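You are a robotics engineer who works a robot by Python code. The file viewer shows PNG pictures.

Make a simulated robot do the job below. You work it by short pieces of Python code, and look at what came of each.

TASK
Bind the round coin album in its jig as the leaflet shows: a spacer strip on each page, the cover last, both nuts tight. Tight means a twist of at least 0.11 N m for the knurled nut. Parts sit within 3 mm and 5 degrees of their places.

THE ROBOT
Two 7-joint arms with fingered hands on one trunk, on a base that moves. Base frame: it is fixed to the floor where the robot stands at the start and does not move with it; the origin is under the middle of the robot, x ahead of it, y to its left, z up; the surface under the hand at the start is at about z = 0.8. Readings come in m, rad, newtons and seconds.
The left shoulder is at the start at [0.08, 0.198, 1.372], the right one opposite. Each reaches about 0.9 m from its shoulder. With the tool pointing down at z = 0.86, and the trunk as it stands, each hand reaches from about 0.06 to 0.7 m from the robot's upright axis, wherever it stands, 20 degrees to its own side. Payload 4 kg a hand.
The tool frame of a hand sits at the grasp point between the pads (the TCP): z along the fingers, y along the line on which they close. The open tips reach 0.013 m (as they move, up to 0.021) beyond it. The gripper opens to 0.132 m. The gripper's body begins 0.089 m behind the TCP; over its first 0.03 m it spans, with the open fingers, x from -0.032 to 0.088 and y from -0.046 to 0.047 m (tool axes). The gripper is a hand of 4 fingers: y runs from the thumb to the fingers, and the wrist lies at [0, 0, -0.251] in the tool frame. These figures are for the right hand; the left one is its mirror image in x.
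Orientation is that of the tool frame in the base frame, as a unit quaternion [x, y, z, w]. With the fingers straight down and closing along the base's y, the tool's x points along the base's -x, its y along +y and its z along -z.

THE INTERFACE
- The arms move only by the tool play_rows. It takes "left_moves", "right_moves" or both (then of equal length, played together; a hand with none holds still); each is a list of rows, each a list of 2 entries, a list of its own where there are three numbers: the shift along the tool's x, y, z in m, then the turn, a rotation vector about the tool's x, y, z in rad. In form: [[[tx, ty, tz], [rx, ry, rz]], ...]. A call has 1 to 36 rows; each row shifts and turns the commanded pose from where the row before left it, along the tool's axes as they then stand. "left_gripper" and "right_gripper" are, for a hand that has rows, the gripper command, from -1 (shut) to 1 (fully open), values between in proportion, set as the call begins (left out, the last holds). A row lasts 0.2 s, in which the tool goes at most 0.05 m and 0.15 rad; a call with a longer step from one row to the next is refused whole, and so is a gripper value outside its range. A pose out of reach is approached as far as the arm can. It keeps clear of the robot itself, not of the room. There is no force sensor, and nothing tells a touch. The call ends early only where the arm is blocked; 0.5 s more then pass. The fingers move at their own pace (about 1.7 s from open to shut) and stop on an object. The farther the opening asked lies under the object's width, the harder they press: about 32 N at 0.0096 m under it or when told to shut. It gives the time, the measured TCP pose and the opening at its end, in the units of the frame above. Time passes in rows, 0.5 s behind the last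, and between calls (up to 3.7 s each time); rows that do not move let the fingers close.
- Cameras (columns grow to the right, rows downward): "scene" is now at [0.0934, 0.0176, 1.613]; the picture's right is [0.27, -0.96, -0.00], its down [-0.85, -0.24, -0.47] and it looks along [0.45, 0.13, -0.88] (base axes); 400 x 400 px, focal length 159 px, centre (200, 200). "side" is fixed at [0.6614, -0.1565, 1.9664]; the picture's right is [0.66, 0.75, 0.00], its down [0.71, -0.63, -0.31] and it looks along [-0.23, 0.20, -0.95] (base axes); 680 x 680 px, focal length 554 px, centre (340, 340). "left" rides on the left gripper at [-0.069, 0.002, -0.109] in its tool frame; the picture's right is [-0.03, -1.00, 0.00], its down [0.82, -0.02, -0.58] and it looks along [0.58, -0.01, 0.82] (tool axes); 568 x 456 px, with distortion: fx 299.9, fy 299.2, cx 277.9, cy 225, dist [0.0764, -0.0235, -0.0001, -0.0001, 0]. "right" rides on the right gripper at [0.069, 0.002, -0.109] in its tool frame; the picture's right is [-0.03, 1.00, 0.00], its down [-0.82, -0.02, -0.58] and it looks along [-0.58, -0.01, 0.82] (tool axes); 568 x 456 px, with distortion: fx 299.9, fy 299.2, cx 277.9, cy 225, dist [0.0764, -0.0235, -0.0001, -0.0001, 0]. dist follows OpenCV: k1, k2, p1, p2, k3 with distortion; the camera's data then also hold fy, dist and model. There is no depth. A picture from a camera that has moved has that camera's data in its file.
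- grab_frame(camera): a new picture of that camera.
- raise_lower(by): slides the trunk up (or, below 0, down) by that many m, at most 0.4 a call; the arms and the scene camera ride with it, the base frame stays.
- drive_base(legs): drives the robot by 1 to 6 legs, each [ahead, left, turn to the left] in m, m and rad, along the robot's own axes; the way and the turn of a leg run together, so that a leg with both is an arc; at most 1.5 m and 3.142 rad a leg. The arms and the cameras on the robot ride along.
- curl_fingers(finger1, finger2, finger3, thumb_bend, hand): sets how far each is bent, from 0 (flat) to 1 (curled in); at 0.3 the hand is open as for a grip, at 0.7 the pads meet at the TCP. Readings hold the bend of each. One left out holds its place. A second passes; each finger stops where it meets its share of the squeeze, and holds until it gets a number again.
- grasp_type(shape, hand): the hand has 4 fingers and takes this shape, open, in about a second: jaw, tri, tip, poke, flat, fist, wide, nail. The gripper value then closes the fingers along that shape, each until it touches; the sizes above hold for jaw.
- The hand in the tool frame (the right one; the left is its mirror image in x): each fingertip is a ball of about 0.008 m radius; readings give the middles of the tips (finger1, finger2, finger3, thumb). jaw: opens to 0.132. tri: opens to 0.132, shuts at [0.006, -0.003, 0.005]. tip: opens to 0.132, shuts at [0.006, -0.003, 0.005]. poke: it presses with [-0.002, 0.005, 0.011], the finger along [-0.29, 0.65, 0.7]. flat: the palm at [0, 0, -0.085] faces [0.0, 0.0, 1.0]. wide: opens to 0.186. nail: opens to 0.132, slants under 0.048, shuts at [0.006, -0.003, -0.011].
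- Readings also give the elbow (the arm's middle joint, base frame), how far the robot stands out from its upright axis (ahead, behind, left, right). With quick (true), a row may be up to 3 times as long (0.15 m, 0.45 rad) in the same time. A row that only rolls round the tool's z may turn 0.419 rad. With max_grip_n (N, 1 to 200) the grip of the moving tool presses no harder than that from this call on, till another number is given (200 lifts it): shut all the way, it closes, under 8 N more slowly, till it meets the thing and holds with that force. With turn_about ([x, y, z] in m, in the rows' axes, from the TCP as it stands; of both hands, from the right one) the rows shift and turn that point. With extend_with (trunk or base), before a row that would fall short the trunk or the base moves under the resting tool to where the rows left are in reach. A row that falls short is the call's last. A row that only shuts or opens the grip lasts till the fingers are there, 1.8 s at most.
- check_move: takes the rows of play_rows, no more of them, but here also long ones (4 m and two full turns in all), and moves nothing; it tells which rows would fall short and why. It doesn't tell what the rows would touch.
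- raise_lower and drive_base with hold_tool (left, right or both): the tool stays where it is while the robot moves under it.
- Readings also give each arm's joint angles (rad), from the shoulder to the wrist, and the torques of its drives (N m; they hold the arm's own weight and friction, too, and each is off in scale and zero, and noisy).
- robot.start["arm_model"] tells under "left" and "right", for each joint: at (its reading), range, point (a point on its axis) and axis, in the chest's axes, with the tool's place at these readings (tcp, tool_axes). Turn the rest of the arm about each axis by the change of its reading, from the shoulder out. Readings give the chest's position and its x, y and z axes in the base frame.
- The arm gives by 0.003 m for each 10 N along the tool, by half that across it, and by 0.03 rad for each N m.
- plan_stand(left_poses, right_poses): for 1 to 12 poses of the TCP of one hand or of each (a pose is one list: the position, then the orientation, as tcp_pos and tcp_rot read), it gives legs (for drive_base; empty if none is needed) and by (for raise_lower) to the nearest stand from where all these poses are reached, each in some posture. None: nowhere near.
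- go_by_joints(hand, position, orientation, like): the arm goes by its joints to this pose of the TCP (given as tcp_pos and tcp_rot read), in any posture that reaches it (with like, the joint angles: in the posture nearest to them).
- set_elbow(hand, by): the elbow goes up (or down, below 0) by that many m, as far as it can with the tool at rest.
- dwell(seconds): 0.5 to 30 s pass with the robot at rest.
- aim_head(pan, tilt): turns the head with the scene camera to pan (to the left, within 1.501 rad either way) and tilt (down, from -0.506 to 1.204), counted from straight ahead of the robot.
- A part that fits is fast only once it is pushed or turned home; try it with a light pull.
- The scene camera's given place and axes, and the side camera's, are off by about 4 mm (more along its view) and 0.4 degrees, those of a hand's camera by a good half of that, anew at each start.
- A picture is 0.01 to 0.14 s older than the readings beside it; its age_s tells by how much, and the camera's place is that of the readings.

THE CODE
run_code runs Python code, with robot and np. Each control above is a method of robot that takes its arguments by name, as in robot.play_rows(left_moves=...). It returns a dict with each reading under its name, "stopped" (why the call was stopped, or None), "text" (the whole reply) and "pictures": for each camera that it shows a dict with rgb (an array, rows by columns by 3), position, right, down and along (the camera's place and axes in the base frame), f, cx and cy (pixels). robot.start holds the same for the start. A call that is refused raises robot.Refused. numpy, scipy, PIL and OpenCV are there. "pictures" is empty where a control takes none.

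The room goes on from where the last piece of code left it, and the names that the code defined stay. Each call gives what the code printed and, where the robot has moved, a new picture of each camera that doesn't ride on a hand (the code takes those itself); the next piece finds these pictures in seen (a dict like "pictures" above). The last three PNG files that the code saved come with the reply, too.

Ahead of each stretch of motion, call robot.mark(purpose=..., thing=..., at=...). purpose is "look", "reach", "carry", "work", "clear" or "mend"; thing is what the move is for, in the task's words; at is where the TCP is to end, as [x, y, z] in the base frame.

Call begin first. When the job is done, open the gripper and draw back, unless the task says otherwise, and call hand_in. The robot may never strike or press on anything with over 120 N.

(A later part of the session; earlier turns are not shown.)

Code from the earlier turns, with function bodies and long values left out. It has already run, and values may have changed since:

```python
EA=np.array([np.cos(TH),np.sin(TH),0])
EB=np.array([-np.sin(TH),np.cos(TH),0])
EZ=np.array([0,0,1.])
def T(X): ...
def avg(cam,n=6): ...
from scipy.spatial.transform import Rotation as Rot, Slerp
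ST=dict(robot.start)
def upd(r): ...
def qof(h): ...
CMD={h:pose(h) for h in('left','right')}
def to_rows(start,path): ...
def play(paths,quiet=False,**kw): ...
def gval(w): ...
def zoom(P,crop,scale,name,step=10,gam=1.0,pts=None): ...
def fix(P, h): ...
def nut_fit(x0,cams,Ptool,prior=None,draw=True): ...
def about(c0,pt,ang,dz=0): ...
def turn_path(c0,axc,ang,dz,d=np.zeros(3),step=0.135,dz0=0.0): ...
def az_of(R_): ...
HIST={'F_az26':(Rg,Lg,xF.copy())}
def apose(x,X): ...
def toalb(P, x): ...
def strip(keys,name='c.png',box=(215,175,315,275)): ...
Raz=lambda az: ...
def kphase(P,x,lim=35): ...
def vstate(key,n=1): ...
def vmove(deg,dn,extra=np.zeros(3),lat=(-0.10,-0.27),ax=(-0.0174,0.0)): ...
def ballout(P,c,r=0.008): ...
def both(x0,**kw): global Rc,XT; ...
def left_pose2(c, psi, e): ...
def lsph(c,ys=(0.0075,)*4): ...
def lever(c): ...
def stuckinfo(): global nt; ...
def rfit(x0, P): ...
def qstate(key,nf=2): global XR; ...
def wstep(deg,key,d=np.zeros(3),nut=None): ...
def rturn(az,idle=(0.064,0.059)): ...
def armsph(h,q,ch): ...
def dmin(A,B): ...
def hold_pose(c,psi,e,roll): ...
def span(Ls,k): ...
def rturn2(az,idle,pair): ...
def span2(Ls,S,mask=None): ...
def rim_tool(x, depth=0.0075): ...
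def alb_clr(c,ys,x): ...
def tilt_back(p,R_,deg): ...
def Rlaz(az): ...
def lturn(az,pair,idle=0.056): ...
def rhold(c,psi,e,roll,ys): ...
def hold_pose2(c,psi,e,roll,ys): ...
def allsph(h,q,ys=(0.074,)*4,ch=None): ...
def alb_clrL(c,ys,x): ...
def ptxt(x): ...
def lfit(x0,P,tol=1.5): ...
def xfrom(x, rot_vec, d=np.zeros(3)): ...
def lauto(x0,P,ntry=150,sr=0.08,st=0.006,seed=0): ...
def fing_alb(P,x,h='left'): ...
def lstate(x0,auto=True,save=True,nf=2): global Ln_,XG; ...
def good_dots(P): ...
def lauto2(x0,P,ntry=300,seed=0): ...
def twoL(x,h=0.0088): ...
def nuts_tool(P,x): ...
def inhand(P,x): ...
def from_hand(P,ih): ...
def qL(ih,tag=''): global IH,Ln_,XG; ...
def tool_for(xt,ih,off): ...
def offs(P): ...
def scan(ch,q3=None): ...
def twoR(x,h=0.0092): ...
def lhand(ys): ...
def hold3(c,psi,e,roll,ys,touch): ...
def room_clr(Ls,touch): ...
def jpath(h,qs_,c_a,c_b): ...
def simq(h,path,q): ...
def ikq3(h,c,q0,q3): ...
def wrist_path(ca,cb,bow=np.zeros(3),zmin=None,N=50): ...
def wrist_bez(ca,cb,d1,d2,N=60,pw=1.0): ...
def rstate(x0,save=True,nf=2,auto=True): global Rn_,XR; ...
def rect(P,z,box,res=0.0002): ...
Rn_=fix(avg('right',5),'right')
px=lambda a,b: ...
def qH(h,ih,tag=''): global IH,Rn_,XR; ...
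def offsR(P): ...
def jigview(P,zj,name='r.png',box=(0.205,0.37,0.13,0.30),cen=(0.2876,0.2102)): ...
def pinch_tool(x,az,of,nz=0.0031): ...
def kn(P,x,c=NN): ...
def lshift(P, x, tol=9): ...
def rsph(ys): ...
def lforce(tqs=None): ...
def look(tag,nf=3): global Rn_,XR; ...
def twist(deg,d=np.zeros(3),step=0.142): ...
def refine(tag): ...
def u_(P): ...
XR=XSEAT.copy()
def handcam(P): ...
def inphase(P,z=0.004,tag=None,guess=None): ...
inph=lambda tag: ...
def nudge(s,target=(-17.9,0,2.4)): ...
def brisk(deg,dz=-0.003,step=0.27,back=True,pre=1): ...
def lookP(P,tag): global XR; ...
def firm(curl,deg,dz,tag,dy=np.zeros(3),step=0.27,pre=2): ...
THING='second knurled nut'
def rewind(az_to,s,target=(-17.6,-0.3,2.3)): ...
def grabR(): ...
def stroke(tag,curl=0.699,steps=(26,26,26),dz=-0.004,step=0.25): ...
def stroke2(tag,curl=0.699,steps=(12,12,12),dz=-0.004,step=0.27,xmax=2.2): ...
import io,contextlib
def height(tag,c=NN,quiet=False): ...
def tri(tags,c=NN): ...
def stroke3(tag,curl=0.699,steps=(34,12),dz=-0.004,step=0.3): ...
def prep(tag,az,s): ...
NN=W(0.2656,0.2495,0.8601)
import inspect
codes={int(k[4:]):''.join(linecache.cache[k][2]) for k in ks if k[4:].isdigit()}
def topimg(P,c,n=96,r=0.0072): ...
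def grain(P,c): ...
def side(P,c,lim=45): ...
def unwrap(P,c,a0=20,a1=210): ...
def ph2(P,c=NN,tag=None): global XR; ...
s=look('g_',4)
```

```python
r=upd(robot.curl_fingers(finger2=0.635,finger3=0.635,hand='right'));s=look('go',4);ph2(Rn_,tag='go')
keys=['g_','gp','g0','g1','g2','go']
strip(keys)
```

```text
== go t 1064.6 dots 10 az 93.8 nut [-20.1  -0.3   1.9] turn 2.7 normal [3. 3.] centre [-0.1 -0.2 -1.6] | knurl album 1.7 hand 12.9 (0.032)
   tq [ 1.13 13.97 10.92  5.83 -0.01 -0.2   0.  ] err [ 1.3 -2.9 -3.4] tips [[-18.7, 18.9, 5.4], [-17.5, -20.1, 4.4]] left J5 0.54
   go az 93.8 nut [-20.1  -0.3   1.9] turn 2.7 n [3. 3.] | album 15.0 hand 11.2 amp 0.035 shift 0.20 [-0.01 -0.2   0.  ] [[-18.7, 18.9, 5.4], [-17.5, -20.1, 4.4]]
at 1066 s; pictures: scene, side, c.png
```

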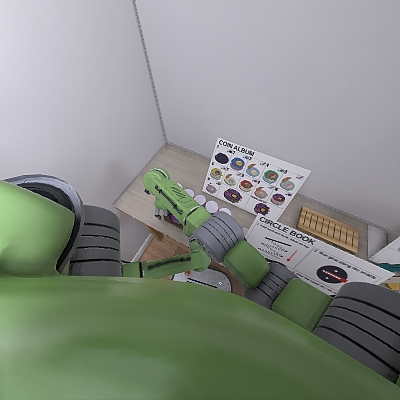

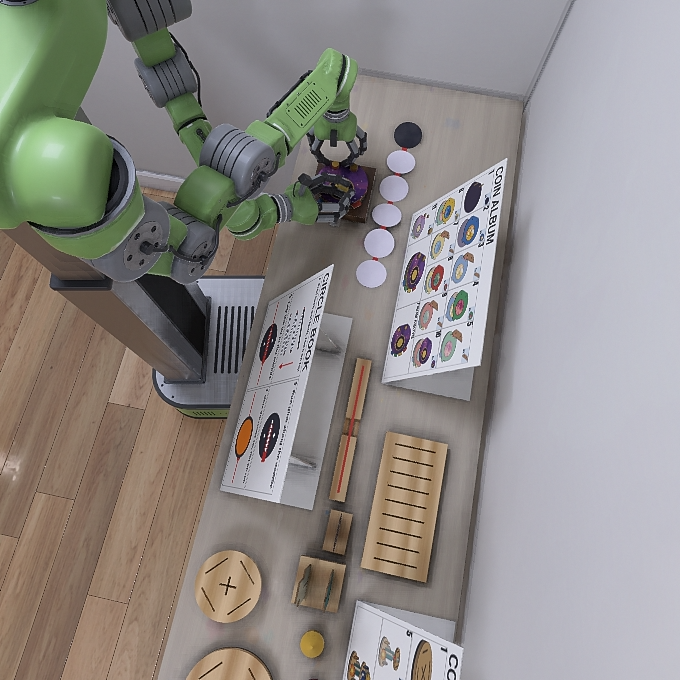

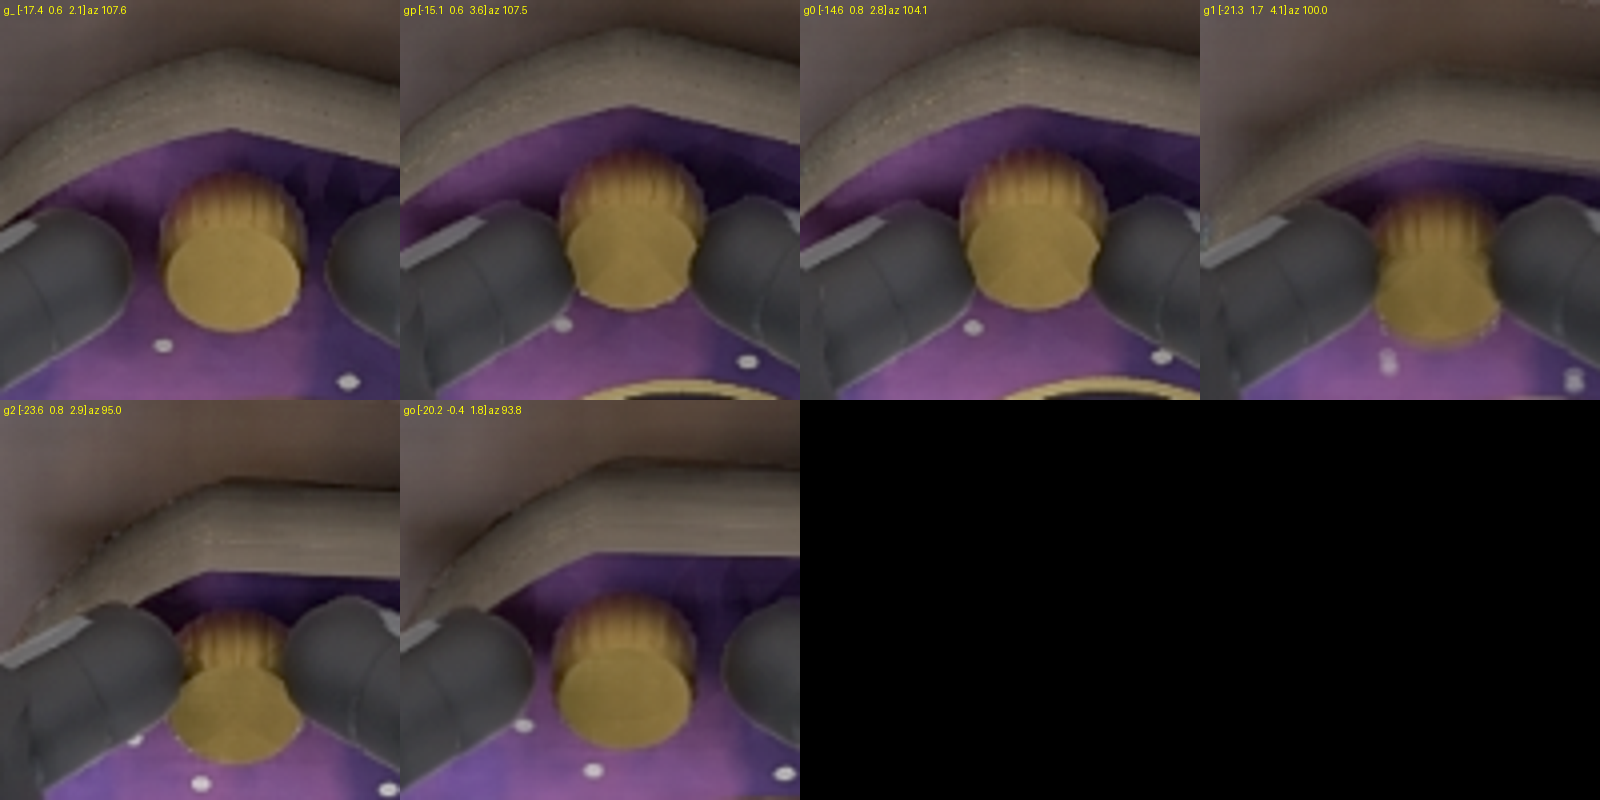

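```python
for i in sorted(codes):
    for ln in codes[i].split('\n'):
        if 'grasp_type' in ln or ('max_grip_n' in ln and i>180): print(i,ln[:230])
```

```text
212 r=play({'right':[(c0[0]+W(-0.0007,0,0.0008),c0[1])]},quiet=True,max_grip_n=20)
213 r=play({'right':[(c0[0]+W(0,0,-0.0012),c0[1])]},max_grip_n=14)
230 r=play({'right':path},right_gripper=1.0,max_grip_n=8)
231 r=grip('right',0.111,n=2,max_grip_n=8)
239 r=play({'right':[(c0[0]+d*0.6,c0[1]),(c0[0]+d,c0[1])]},quiet=True,max_grip_n=13)
257 tq0=np.array(ST['right_joint torques']);r=play({'right':pa},max_grip_n=32)
269 r=play({'right':pa},right_gripper=gval(0.030),max_grip_n=6)
275 r=play({'right':[(c0[0]+d,c0[1])]},max_grip_n=7);print(np.array(ST['right_joint torques'])-tq1,ST['right_fingertips'])
277 r=play({'right':pa},max_grip_n=13);print(ST['right_bend'],ST['right_fingertips'],ST['right_grip_width'],np.array(ST['right_joint torques'])-tq1)
296 r=play({'right':[(c0[0]+d*0.6,c0[1]),(c0[0]+d,c0[1])]},quiet=True,max_grip_n=9)
297 r=spin(nt,162,-0.0007,max_grip_n=13,quiet=True);TURN+=162;assert not r['stopped']
299 r=play({'right':pa},right_gripper=gval(0.045),max_grip_n=14);assert not r['stopped']
306 r=play({'right':pa},max_grip_n=32);tqs=[ST['right_joint torques']]
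317 r=play({'right':[CMD['right']]},quiet=True,max_grip_n=200)
338 r=play({'right':[CMD['right']]},quiet=True,right_gripper=gval(0.0135),max_grip_n=8);print(ST['right_grip_width'],ST['right_fingertips'])
342 r=play({'right':pa},right_gripper=gval(0.030),max_grip_n=200)
382 r=play({'right':[c1,c1,c1]},quiet=True,right_gripper=gval(0.0135),max_grip_n=8)
386 r=play({'right':pa},right_gripper=gval(0.030),max_grip_n=200)
434 r=play({'left':[CMD['left']]},left_gripper=gval(0.104),max_grip_n=16)
439 r=play({'left':pa},left_gripper=1.0,max_grip_n=6);XG0=XG.copy()
442 r=play({'left':[CMD['left']]},left_gripper=gval(0.111),max_grip_n=6,quiet=True);print(ST['time'],ST['left_grip_width'],ST['left_bend'])
444 r=play({'left':pa},left_gripper=gval(0.104),max_grip_n=6,quiet=True);print(ST['time'],ST['left_grip_width'],ST['left_bend'],ST['left_joint torques'])
447 r=play({'left':pa[3:]},left_gripper=gval(0.031),max_grip_n=8)
449 r=play({'left':[cg]*3},left_gripper=gval(0.0135),max_grip_n=8,quiet=True)
467 r=play({'right':[c1]*3},right_gripper=gval(0.0135),max_grip_n=8,quiet=True)
469 r=play({'right':pa},right_gripper=gval(0.096),max_grip_n=200)
at 1066 s; pictures: none, as the robot has not moved
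```

```python
o=''
for i in sorted(codes):
    for ln in codes[i].split('\n'):
        if ('grasp_type' in ln and i<500) or ('max_grip_n' in ln and 170<i<213): o+='%d %s\n'%(i,ln[:200])
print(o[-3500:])
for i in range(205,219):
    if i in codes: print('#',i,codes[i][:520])
```

```text
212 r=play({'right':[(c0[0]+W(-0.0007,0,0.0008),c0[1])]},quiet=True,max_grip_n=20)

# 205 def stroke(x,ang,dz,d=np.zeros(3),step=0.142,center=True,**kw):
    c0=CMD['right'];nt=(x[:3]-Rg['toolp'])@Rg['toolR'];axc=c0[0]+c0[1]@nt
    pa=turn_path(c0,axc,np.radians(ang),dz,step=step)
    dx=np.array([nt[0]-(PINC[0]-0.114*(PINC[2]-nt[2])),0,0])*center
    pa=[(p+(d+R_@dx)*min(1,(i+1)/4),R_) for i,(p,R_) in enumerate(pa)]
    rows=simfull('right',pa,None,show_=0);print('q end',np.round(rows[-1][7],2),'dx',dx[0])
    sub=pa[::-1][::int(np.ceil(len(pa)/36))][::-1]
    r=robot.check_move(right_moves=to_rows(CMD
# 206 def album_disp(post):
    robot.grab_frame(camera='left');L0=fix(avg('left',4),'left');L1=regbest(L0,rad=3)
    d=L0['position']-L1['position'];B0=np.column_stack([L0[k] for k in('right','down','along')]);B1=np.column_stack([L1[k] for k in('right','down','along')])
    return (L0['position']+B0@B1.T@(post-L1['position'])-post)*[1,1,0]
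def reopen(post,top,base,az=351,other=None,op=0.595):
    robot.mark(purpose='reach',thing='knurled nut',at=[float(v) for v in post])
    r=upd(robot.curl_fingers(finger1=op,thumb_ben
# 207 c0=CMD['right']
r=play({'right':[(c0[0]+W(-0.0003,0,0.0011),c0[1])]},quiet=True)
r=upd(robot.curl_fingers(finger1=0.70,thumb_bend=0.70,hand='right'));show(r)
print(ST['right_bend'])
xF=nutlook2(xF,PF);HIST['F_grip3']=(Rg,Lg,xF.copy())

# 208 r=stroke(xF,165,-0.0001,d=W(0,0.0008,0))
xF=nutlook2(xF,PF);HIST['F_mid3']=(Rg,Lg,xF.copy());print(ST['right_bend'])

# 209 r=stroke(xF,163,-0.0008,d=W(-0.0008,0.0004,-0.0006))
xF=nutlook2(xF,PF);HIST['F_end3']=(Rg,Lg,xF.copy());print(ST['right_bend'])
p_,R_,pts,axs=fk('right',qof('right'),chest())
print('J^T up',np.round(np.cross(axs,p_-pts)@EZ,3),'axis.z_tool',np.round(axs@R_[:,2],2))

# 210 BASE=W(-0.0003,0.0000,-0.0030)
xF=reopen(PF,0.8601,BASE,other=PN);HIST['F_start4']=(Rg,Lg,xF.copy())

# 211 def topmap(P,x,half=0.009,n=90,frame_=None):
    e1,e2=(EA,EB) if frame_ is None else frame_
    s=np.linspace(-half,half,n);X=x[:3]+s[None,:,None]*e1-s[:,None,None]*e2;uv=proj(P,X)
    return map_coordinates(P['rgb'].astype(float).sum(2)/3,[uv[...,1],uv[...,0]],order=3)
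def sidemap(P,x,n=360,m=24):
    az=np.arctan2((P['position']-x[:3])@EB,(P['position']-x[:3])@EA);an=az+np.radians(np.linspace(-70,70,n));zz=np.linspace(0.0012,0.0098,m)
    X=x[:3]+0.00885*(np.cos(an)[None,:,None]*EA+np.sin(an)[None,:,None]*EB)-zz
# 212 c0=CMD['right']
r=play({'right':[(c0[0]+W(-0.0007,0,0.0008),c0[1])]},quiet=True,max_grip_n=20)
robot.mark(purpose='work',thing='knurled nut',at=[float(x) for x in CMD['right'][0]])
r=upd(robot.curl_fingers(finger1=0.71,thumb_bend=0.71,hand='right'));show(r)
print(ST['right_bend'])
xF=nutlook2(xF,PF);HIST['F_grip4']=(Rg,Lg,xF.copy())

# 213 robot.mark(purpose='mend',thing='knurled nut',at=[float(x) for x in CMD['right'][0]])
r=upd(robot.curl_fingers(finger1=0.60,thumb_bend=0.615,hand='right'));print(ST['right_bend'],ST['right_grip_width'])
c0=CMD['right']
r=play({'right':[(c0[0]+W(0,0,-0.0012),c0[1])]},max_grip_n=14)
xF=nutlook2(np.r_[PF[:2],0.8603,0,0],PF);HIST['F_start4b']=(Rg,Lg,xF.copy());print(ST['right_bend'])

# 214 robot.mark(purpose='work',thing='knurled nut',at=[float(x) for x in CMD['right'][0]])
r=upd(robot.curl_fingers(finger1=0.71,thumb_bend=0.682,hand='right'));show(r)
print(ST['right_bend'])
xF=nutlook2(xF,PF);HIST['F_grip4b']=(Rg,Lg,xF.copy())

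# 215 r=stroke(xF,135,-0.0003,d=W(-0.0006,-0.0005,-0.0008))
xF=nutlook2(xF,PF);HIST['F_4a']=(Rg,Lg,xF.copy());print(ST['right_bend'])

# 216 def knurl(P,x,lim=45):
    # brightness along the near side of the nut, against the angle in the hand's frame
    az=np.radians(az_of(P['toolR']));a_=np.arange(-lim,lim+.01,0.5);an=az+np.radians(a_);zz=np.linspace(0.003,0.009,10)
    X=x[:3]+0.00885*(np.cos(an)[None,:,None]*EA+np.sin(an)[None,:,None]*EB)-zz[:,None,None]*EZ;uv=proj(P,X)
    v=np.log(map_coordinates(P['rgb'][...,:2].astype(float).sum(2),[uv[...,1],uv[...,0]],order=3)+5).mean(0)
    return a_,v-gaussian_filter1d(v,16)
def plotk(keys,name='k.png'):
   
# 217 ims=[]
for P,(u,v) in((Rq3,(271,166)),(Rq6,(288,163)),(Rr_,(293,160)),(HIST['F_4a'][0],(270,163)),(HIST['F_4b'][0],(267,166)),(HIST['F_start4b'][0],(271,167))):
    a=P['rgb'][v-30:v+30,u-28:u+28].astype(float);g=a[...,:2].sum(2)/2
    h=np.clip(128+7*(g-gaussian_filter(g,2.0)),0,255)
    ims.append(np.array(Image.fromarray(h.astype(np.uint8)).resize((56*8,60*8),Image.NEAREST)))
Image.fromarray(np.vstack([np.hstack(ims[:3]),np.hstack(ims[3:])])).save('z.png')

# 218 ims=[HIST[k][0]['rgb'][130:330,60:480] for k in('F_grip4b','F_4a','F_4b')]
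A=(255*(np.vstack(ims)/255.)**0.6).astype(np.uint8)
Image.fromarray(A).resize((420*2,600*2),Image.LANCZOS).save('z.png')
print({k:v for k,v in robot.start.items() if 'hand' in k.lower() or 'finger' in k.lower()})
at 1066 s; pictures: none, as the robot has not moved
```

```python
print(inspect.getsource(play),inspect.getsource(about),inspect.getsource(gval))
def rewind2(az_to,s,target=(-18.0,0.6,2.4),op=0.027):
    c0=CMD['right'];nt=s['nut']*1e-3;axc=c0[0]+c0[1]@nt;d=c0[1]@(nt-np.array(target)*1e-3);deg=s['az']-az_to
    pa=turn_path(c0,axc,np.radians(deg),0,step=0.148);N=len(pa)
    pa=[(p+R_@c0[1].T@d*min(1,(i+1)/2)+EZ*0.002*np.sin(np.pi*min(1,(i+1)/(N-1))),R_) for i,(p,R_) in enumerate(pa)]
    robot.mark(purpose='reach',thing=THING+' (hand back for the next twist)',at=[float(v) for v in pa[-1][0]])
    r=play({'right':pa},quiet=True,right_gripper=gval(op));assert not r['stopped']
rewind2(150,s);s=look('h_',4);ph2(Rn_,tag='h_');print(np.round(1000*np.array(ST['right_fingertips']),1),qof('right'))
zoom(Rn_,(100,60,460,380),3,'r.png',gam=0.8)
```

```text
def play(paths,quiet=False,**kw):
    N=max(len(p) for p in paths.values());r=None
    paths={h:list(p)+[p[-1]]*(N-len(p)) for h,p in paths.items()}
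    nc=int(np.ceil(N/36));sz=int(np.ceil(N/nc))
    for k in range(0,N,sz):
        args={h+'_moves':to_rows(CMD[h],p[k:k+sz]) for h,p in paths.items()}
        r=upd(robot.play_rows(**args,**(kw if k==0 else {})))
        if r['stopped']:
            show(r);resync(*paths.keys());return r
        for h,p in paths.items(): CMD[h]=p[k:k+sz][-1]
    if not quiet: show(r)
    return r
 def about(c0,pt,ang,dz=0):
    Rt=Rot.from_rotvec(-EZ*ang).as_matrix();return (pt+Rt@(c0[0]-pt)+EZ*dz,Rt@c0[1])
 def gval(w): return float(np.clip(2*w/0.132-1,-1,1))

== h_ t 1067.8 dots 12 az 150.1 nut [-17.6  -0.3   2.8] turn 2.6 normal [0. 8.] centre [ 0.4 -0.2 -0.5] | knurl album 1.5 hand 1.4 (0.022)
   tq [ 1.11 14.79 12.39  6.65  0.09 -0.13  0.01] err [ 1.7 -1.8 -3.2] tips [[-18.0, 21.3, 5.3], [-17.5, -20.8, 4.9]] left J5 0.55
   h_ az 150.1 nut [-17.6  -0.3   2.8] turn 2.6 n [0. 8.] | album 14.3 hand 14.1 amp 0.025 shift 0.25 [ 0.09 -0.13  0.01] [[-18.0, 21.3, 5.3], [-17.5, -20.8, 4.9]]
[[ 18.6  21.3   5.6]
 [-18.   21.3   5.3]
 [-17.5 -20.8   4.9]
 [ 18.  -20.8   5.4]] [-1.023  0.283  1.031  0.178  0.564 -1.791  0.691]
at 1069 s; pictures: scene, side, r.png
```

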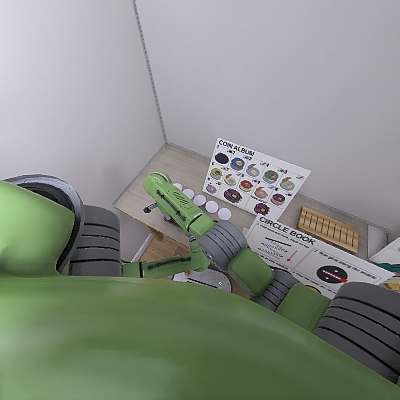

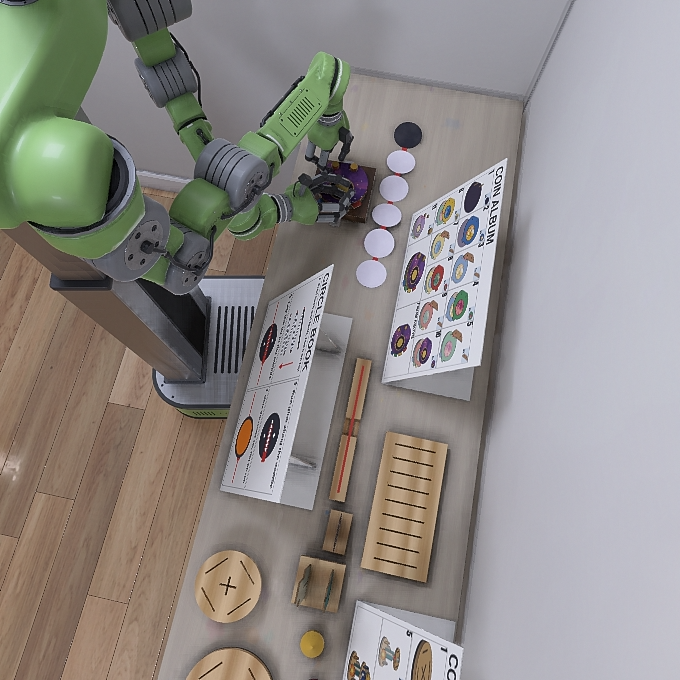

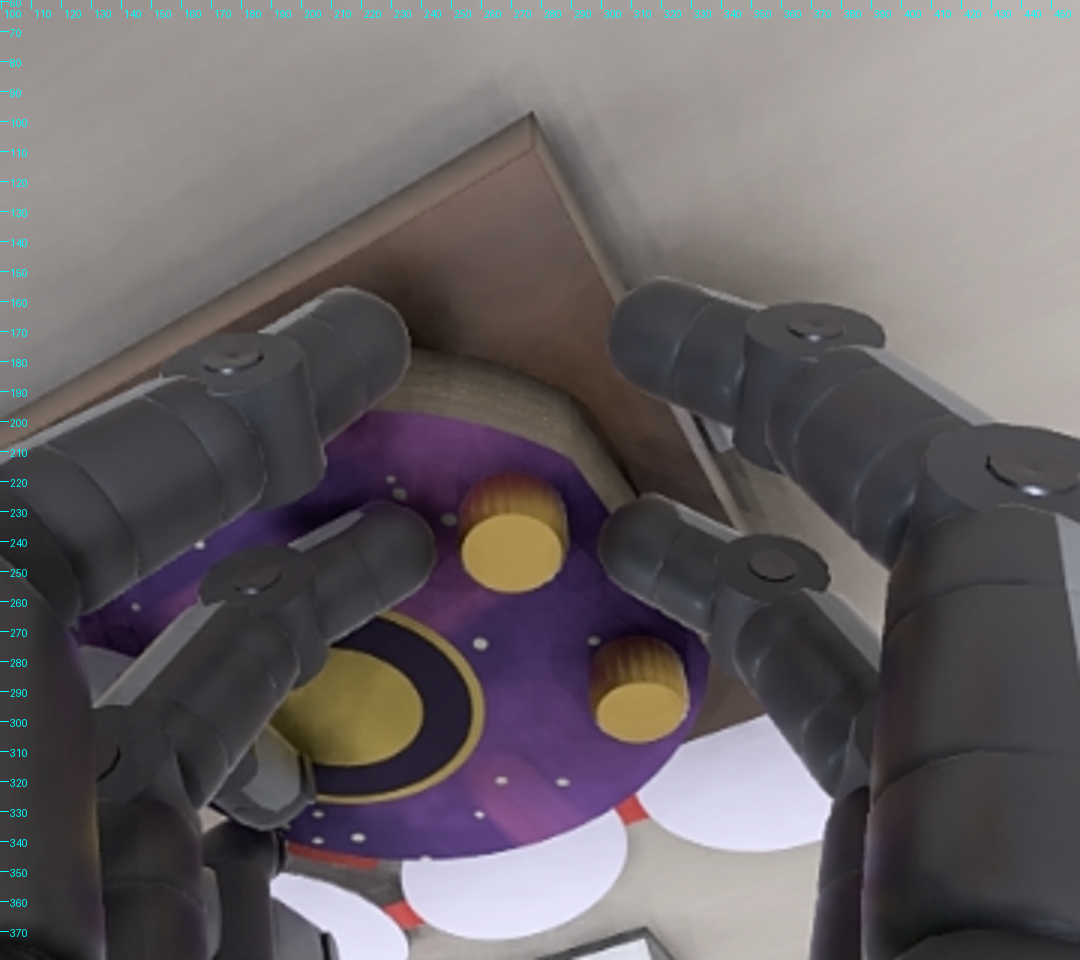

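```python
def flick(tag,s,rows=(0.10,0.42,0.44,0.44),dzs=(0.45,1,1,1),dz=-0.0045,op=0.003,x0=-0.0181,c=NN,xt=-18.1):
    c0=CMD['right'];nt=s['nut']*1e-3;d=np.array([nt[0]-xt*1e-3,nt[1],0]);cc=(c0[0]+c0[1]@d,c0[1]);axc=cc[0]+cc[1]@np.array([x0,0,0.005])
    pa=[about(cc,axc,a,dz*k) for a,k in zip(np.cumsum(rows),dzs)]
    assert robot.check_move(right_moves=to_rows(c0,pa))['text'].startswith('every')
    robot.mark(purpose='work',thing=THING,at=[float(v) for v in pa[-1][0]]);t0=ST['time']
    r=play({'right':pa},quiet=True,quick=True,right_gripper=gval(op));A=(ST['time'],list(ST['right_joint torques']),np.round(1000*np.array(ST['right_fingertips']),1).tolist(),r['stopped'],ST['left_joint torques'][4])
    P=robot.grab_frame(camera='right')['pictures']['right']
    c1=CMD['right'];r=play({'right':[(c1[0]-EZ*dz*0.5,c1[1]),(c1[0]-EZ*dz,c1[1])]},quiet=True,right_gripper=gval(0.027))
    print(t0,A,ST['time']);ph2(fix(P,'right'),c,tag=tag+'p');s=look(tag+'o',4);ph2(Rn_,c,tag=tag+'o');return s
s=flick('h',s)
strip(['h_','hp','ho'],box=(195,155,355,315))
```

```text
1067.8 (1073.8, [2.31, 12.63, 10.46, 5.65, -0.4, -0.06, -0.06], [[17.9, 8.1, 3.5], [-18.2, 19.0, 3.9], [-17.7, -12.1, 3.3], [17.2, -7.9, 4.8]], None, 0.2) 1075.0
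   hp az 71.2 nut [-17.7   2.9   0.9] turn 1.3 n [2. 1.] | album 14.1 hand 3.0 amp 0.062 shift 0.20 [1.92 0.81 0.13] [[-18.7, 22.2, 5.4], [-17.9, -6.2, -2.5]]
== ho t 1075.0 dots 7 az 71.2 nut [-16.7  -3.2   4. ] turn 1.3 normal [12. 11.] centre [-1.3 -0.8 -2. ] | knurl album 2.5 hand 6.3 (0.056)
   tq [-2.03 15.03 11.65  6.42  1.92  0.81  0.13] err [ 5.  -5.4 -2.7] tips [[-18.7, 22.2, 5.4], [-17.9, -6.2, -2.5]] left J5 1.28
   ho az 71.2 nut [-16.7  -3.2   4. ] turn 1.3 n [12. 12.] | album 12.9 hand 1.7 amp 0.053 shift 0.60 [1.92 0.81 0.13] [[-18.7, 22.2, 5.4], [-17.9, -6.2, -2.5]]
at 1075 s; pictures: scene, side, c.png
```

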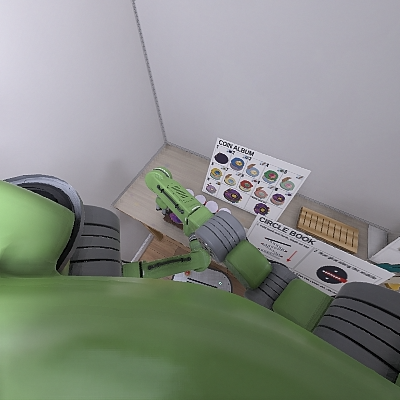

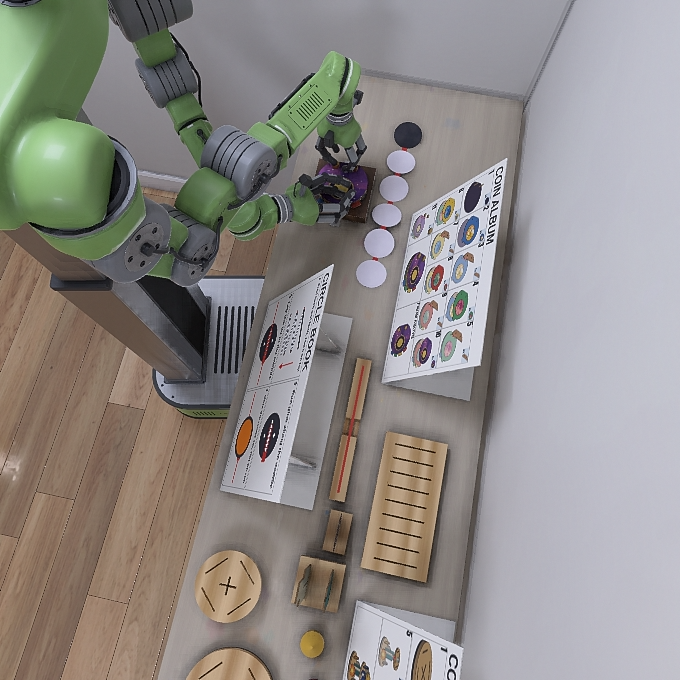

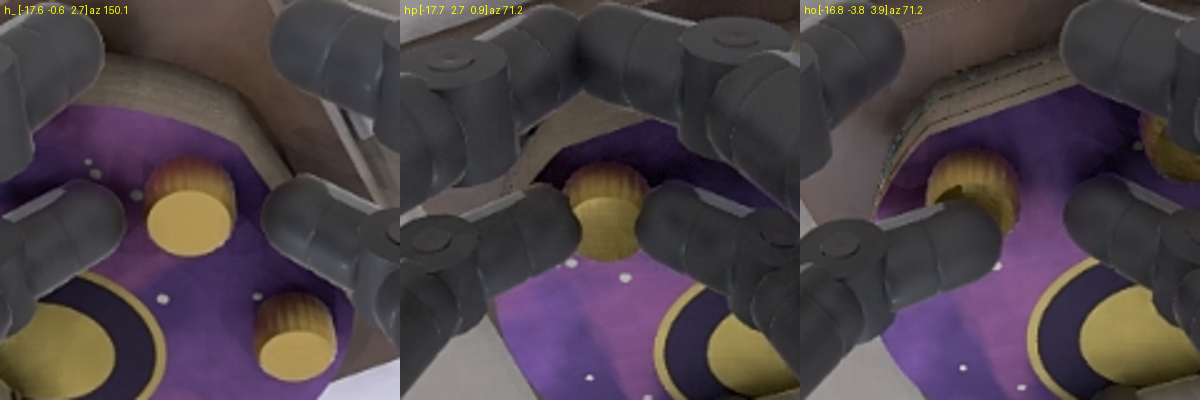

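```python
o=''
for i in sorted(codes):
    if i>300 and "purpose='mend'" in codes[i] and i<425: o+='# %d\n'%i+codes[i][:420]+'\n'
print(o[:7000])
Rn_=fix(avg('right',3),'right');zoom(Rn_,(180,150,400,330),6,'r.png',gam=0.75)
Ln=fix(avg('left',3),'left');zoom(Ln,(0,110,220,290),6,'l.png',gam=0.7)
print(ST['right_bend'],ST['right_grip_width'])
```

```text
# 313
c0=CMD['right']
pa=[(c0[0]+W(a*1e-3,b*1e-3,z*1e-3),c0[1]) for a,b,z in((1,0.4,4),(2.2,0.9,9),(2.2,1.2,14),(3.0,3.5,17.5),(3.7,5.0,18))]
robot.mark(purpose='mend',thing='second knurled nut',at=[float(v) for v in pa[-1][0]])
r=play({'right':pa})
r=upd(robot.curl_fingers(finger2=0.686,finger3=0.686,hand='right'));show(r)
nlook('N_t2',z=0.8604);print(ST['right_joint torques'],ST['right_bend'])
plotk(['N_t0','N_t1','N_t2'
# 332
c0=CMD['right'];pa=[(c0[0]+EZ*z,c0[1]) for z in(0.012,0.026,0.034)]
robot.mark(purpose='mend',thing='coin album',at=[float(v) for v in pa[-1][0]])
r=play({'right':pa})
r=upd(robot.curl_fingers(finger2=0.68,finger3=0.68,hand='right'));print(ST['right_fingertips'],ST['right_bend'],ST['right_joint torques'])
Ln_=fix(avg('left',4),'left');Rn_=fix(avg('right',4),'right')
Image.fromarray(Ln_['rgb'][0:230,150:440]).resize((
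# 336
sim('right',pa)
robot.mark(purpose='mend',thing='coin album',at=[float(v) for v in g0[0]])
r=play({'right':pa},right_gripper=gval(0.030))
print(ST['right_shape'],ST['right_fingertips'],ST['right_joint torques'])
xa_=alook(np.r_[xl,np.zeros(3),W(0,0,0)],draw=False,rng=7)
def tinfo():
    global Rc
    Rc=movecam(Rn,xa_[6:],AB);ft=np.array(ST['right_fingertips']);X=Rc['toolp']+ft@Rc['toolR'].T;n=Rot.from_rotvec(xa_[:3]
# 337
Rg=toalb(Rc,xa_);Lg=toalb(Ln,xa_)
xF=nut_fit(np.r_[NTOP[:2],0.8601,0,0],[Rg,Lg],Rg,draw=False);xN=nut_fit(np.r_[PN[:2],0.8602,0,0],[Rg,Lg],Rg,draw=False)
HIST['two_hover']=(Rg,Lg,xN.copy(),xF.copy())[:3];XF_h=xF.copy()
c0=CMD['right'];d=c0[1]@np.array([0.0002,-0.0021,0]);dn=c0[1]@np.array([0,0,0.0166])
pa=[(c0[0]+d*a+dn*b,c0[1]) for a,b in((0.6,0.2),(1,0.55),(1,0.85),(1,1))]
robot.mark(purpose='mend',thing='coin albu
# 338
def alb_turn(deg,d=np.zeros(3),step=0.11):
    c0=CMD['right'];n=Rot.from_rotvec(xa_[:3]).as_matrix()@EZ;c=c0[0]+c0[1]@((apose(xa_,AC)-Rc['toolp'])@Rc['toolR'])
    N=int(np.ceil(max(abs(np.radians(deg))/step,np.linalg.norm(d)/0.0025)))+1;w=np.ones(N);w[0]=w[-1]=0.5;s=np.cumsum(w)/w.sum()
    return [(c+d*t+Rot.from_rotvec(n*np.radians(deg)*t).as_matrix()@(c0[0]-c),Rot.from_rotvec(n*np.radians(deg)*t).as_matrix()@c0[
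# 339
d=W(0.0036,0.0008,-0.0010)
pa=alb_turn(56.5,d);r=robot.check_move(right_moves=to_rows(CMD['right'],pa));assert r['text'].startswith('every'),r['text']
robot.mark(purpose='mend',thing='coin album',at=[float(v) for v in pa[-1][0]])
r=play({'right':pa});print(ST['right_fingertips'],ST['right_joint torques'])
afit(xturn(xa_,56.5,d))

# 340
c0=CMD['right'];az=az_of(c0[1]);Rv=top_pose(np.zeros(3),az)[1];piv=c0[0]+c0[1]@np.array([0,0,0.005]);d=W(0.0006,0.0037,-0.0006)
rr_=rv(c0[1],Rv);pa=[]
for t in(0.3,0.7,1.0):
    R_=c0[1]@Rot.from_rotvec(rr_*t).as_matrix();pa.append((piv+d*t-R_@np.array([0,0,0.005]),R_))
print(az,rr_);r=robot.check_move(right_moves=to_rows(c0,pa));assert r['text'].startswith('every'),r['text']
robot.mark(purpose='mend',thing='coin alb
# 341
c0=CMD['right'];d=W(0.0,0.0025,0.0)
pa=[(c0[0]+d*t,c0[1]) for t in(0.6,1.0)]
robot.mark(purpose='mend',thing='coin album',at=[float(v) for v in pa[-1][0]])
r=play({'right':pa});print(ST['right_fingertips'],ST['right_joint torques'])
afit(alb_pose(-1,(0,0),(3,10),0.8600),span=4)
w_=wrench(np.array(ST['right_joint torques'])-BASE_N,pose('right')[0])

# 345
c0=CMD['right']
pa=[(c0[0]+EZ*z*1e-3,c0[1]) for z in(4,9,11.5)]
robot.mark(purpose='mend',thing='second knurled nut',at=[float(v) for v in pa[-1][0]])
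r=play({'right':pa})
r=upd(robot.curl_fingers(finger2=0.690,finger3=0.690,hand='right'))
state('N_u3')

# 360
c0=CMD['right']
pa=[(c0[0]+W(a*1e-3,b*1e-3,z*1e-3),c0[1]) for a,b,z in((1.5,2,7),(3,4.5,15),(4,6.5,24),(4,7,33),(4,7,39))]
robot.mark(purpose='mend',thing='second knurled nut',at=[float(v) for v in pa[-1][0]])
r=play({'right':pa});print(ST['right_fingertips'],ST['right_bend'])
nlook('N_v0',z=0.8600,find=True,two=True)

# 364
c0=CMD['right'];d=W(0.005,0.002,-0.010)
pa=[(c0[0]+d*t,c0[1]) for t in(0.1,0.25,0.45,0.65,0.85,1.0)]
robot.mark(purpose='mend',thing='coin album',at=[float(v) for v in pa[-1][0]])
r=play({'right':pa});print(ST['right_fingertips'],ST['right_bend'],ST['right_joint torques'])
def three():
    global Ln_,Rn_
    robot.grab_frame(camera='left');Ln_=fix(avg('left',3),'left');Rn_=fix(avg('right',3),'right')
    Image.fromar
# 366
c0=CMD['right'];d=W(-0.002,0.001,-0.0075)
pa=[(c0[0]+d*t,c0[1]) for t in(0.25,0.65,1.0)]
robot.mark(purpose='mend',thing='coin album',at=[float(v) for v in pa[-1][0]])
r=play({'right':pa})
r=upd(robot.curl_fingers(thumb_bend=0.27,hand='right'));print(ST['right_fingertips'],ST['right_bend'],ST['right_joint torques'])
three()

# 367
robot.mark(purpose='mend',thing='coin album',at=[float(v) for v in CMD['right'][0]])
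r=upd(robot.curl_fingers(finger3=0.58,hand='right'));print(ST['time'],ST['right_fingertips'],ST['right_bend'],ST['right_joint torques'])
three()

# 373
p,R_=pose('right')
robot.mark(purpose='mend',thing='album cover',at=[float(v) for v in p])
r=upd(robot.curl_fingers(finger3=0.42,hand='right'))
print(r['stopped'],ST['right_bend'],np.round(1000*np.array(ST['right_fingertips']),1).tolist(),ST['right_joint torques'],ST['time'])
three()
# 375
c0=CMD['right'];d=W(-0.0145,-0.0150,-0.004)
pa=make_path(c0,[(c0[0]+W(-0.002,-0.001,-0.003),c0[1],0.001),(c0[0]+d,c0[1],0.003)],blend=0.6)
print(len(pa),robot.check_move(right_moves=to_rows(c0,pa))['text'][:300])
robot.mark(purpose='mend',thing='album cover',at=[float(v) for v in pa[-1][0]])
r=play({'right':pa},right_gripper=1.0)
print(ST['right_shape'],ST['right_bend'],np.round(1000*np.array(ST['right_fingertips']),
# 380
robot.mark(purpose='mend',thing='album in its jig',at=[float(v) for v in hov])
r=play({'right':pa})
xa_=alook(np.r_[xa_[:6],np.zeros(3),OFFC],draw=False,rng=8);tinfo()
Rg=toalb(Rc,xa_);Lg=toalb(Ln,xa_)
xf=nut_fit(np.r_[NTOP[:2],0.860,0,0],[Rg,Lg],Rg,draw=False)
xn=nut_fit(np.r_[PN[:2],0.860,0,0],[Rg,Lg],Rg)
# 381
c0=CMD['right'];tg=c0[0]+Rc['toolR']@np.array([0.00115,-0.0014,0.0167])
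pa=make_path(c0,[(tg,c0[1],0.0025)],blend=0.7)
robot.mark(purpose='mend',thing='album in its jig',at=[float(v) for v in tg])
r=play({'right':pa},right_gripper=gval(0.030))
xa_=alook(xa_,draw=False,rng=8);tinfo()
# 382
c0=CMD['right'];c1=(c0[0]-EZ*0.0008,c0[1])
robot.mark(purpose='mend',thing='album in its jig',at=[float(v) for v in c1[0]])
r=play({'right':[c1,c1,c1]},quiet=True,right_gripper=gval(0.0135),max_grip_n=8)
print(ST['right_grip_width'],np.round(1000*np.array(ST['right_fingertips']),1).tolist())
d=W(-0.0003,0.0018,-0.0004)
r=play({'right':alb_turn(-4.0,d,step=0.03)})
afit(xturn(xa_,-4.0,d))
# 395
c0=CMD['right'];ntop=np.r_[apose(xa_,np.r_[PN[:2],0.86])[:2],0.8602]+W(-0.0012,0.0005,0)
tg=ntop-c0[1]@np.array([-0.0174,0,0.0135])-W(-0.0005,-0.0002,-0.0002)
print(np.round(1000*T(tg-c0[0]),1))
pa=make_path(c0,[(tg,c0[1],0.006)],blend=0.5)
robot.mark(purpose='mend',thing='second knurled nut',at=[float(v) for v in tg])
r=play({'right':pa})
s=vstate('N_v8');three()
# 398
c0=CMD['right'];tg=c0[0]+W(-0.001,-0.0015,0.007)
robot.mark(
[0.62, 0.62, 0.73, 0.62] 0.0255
at 1075 s; pictures: r.png, l.png
```

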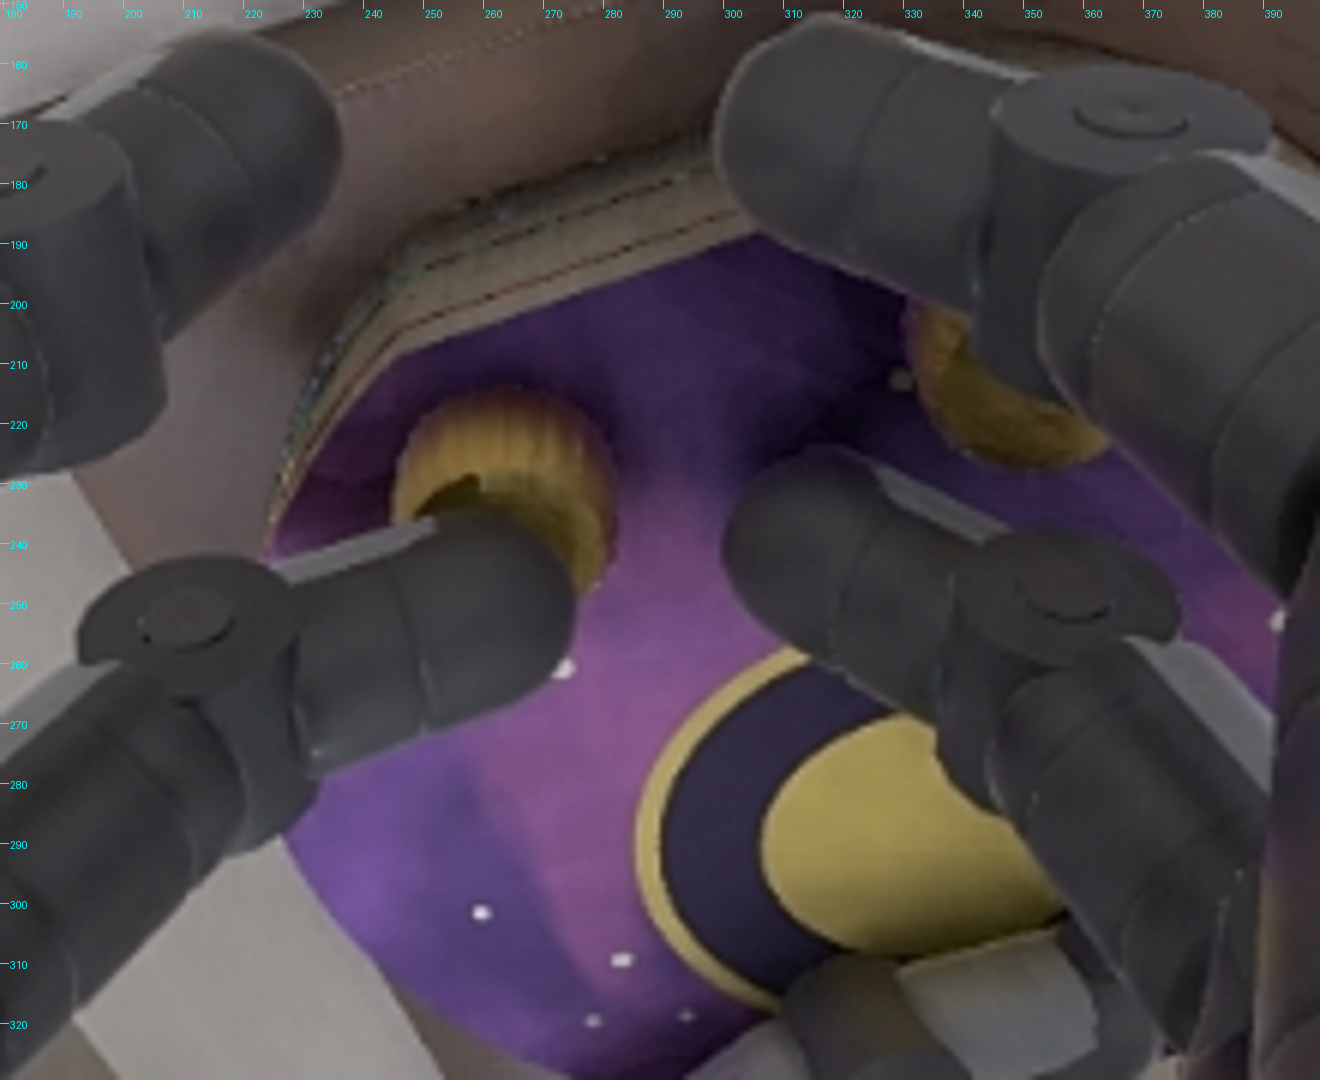

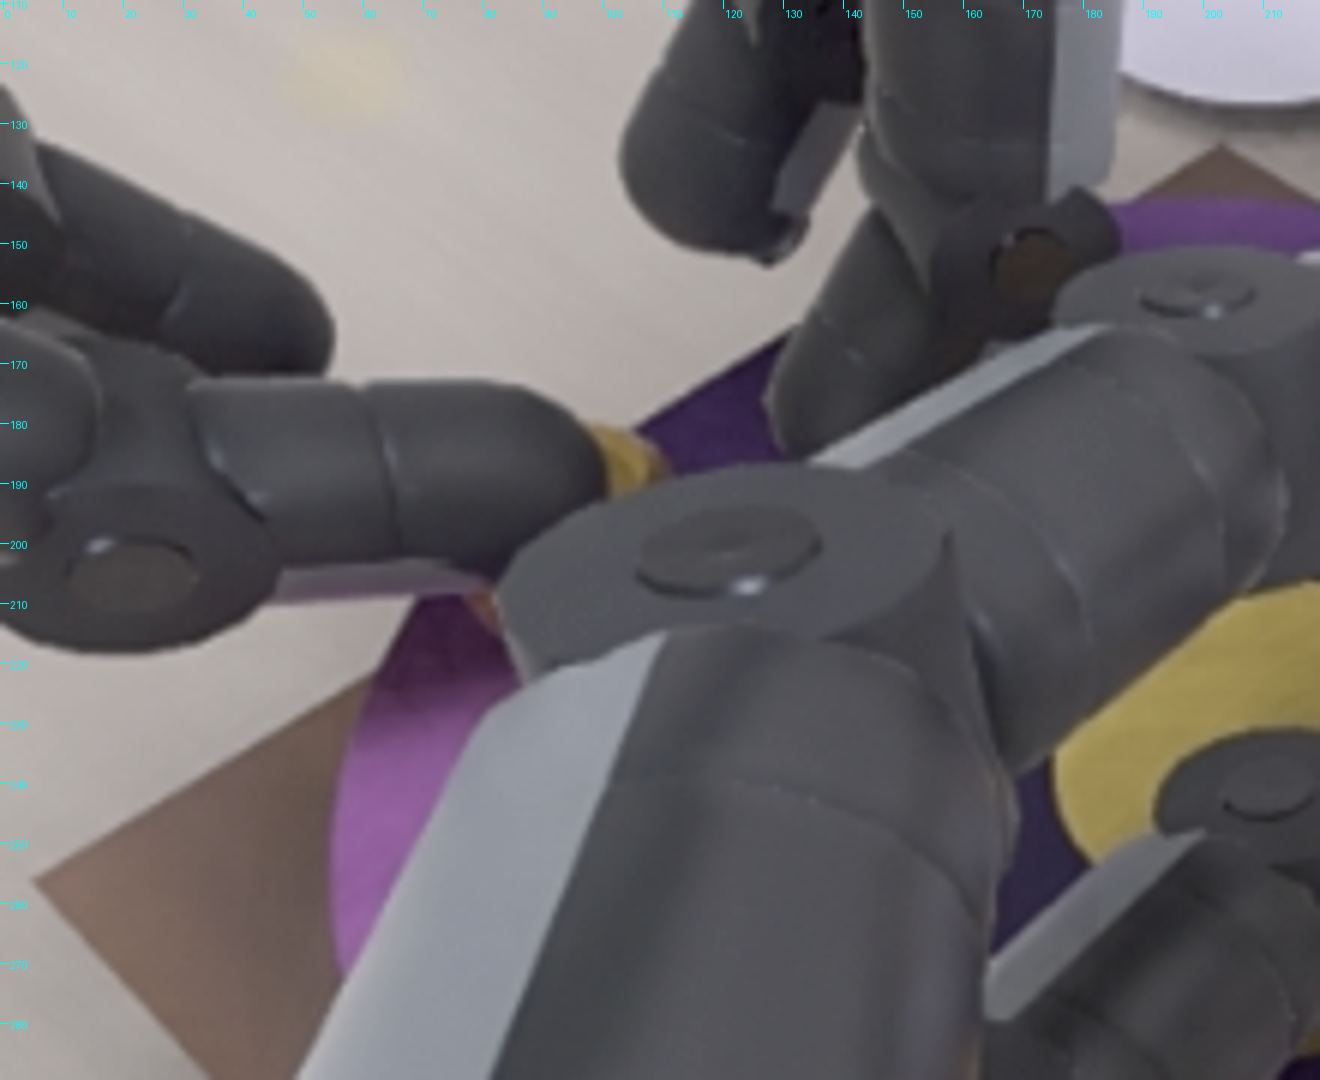

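```python
c0=CMD['right'];y_=c0[1][:,1].copy();y_[2]=0
pa=[(c0[0]+y_*d*1e-3+EZ*z*1e-3,c0[1]) for d,z in((4,0.5),(9,2.5),(15,5.5),(19.5,7.8))]
robot.mark(purpose='mend',thing=THING,at=[float(v) for v in pa[-1][0]])
r=play({'right':pa},quiet=True)
s=look('hm',3);print(ST['right_bend'],np.round(1000*np.array(ST['right_fingertips']),1).tolist());lforce()
zoom(Rn_,(140,130,400,330),5,'r.png',gam=0.75)
Ln=fix(avg('left',3),'left');zoom(Ln,(0,90,240,280),5,'l.png',gam=0.7)
```

```text
== hm t 1076.1 dots 9 az 71.4 nut [-16.2 -19.1   7.1] turn 1.0 normal [ 40. -23.] centre [ 1.9 -1.6  0.3] | knurl album 0.2 hand 3.9 (0.065)
   tq [ 0.72 13.83 11.1   6.21  0.85  0.49  0.04] err [ 3.5 -3.5 -0.1] tips [[-18.7, 22.2, 5.4], [-18.2, -20.7, 1.4]] left J5 1.66
[0.62, 0.62, 0.64, 0.62] [[18.0, 20.8, 4.7], [-18.7, 22.2, 5.4], [-18.2, -20.7, 1.4], [19.5, -21.4, 6.3]]
left presses [-6.1 -2.5 -8.6] dtq [-0.49 -2.37 -3.72 -3.04  2.65  0.91  0.03] tips [[-18.4, 11.5, 5.1], [17.7, 9.8, 4.7], [18.7, -12.5, 5.2], [-19.7, -11.5, 5.6]]
at 1076 s; pictures: scene, side, r.png, l.png
```

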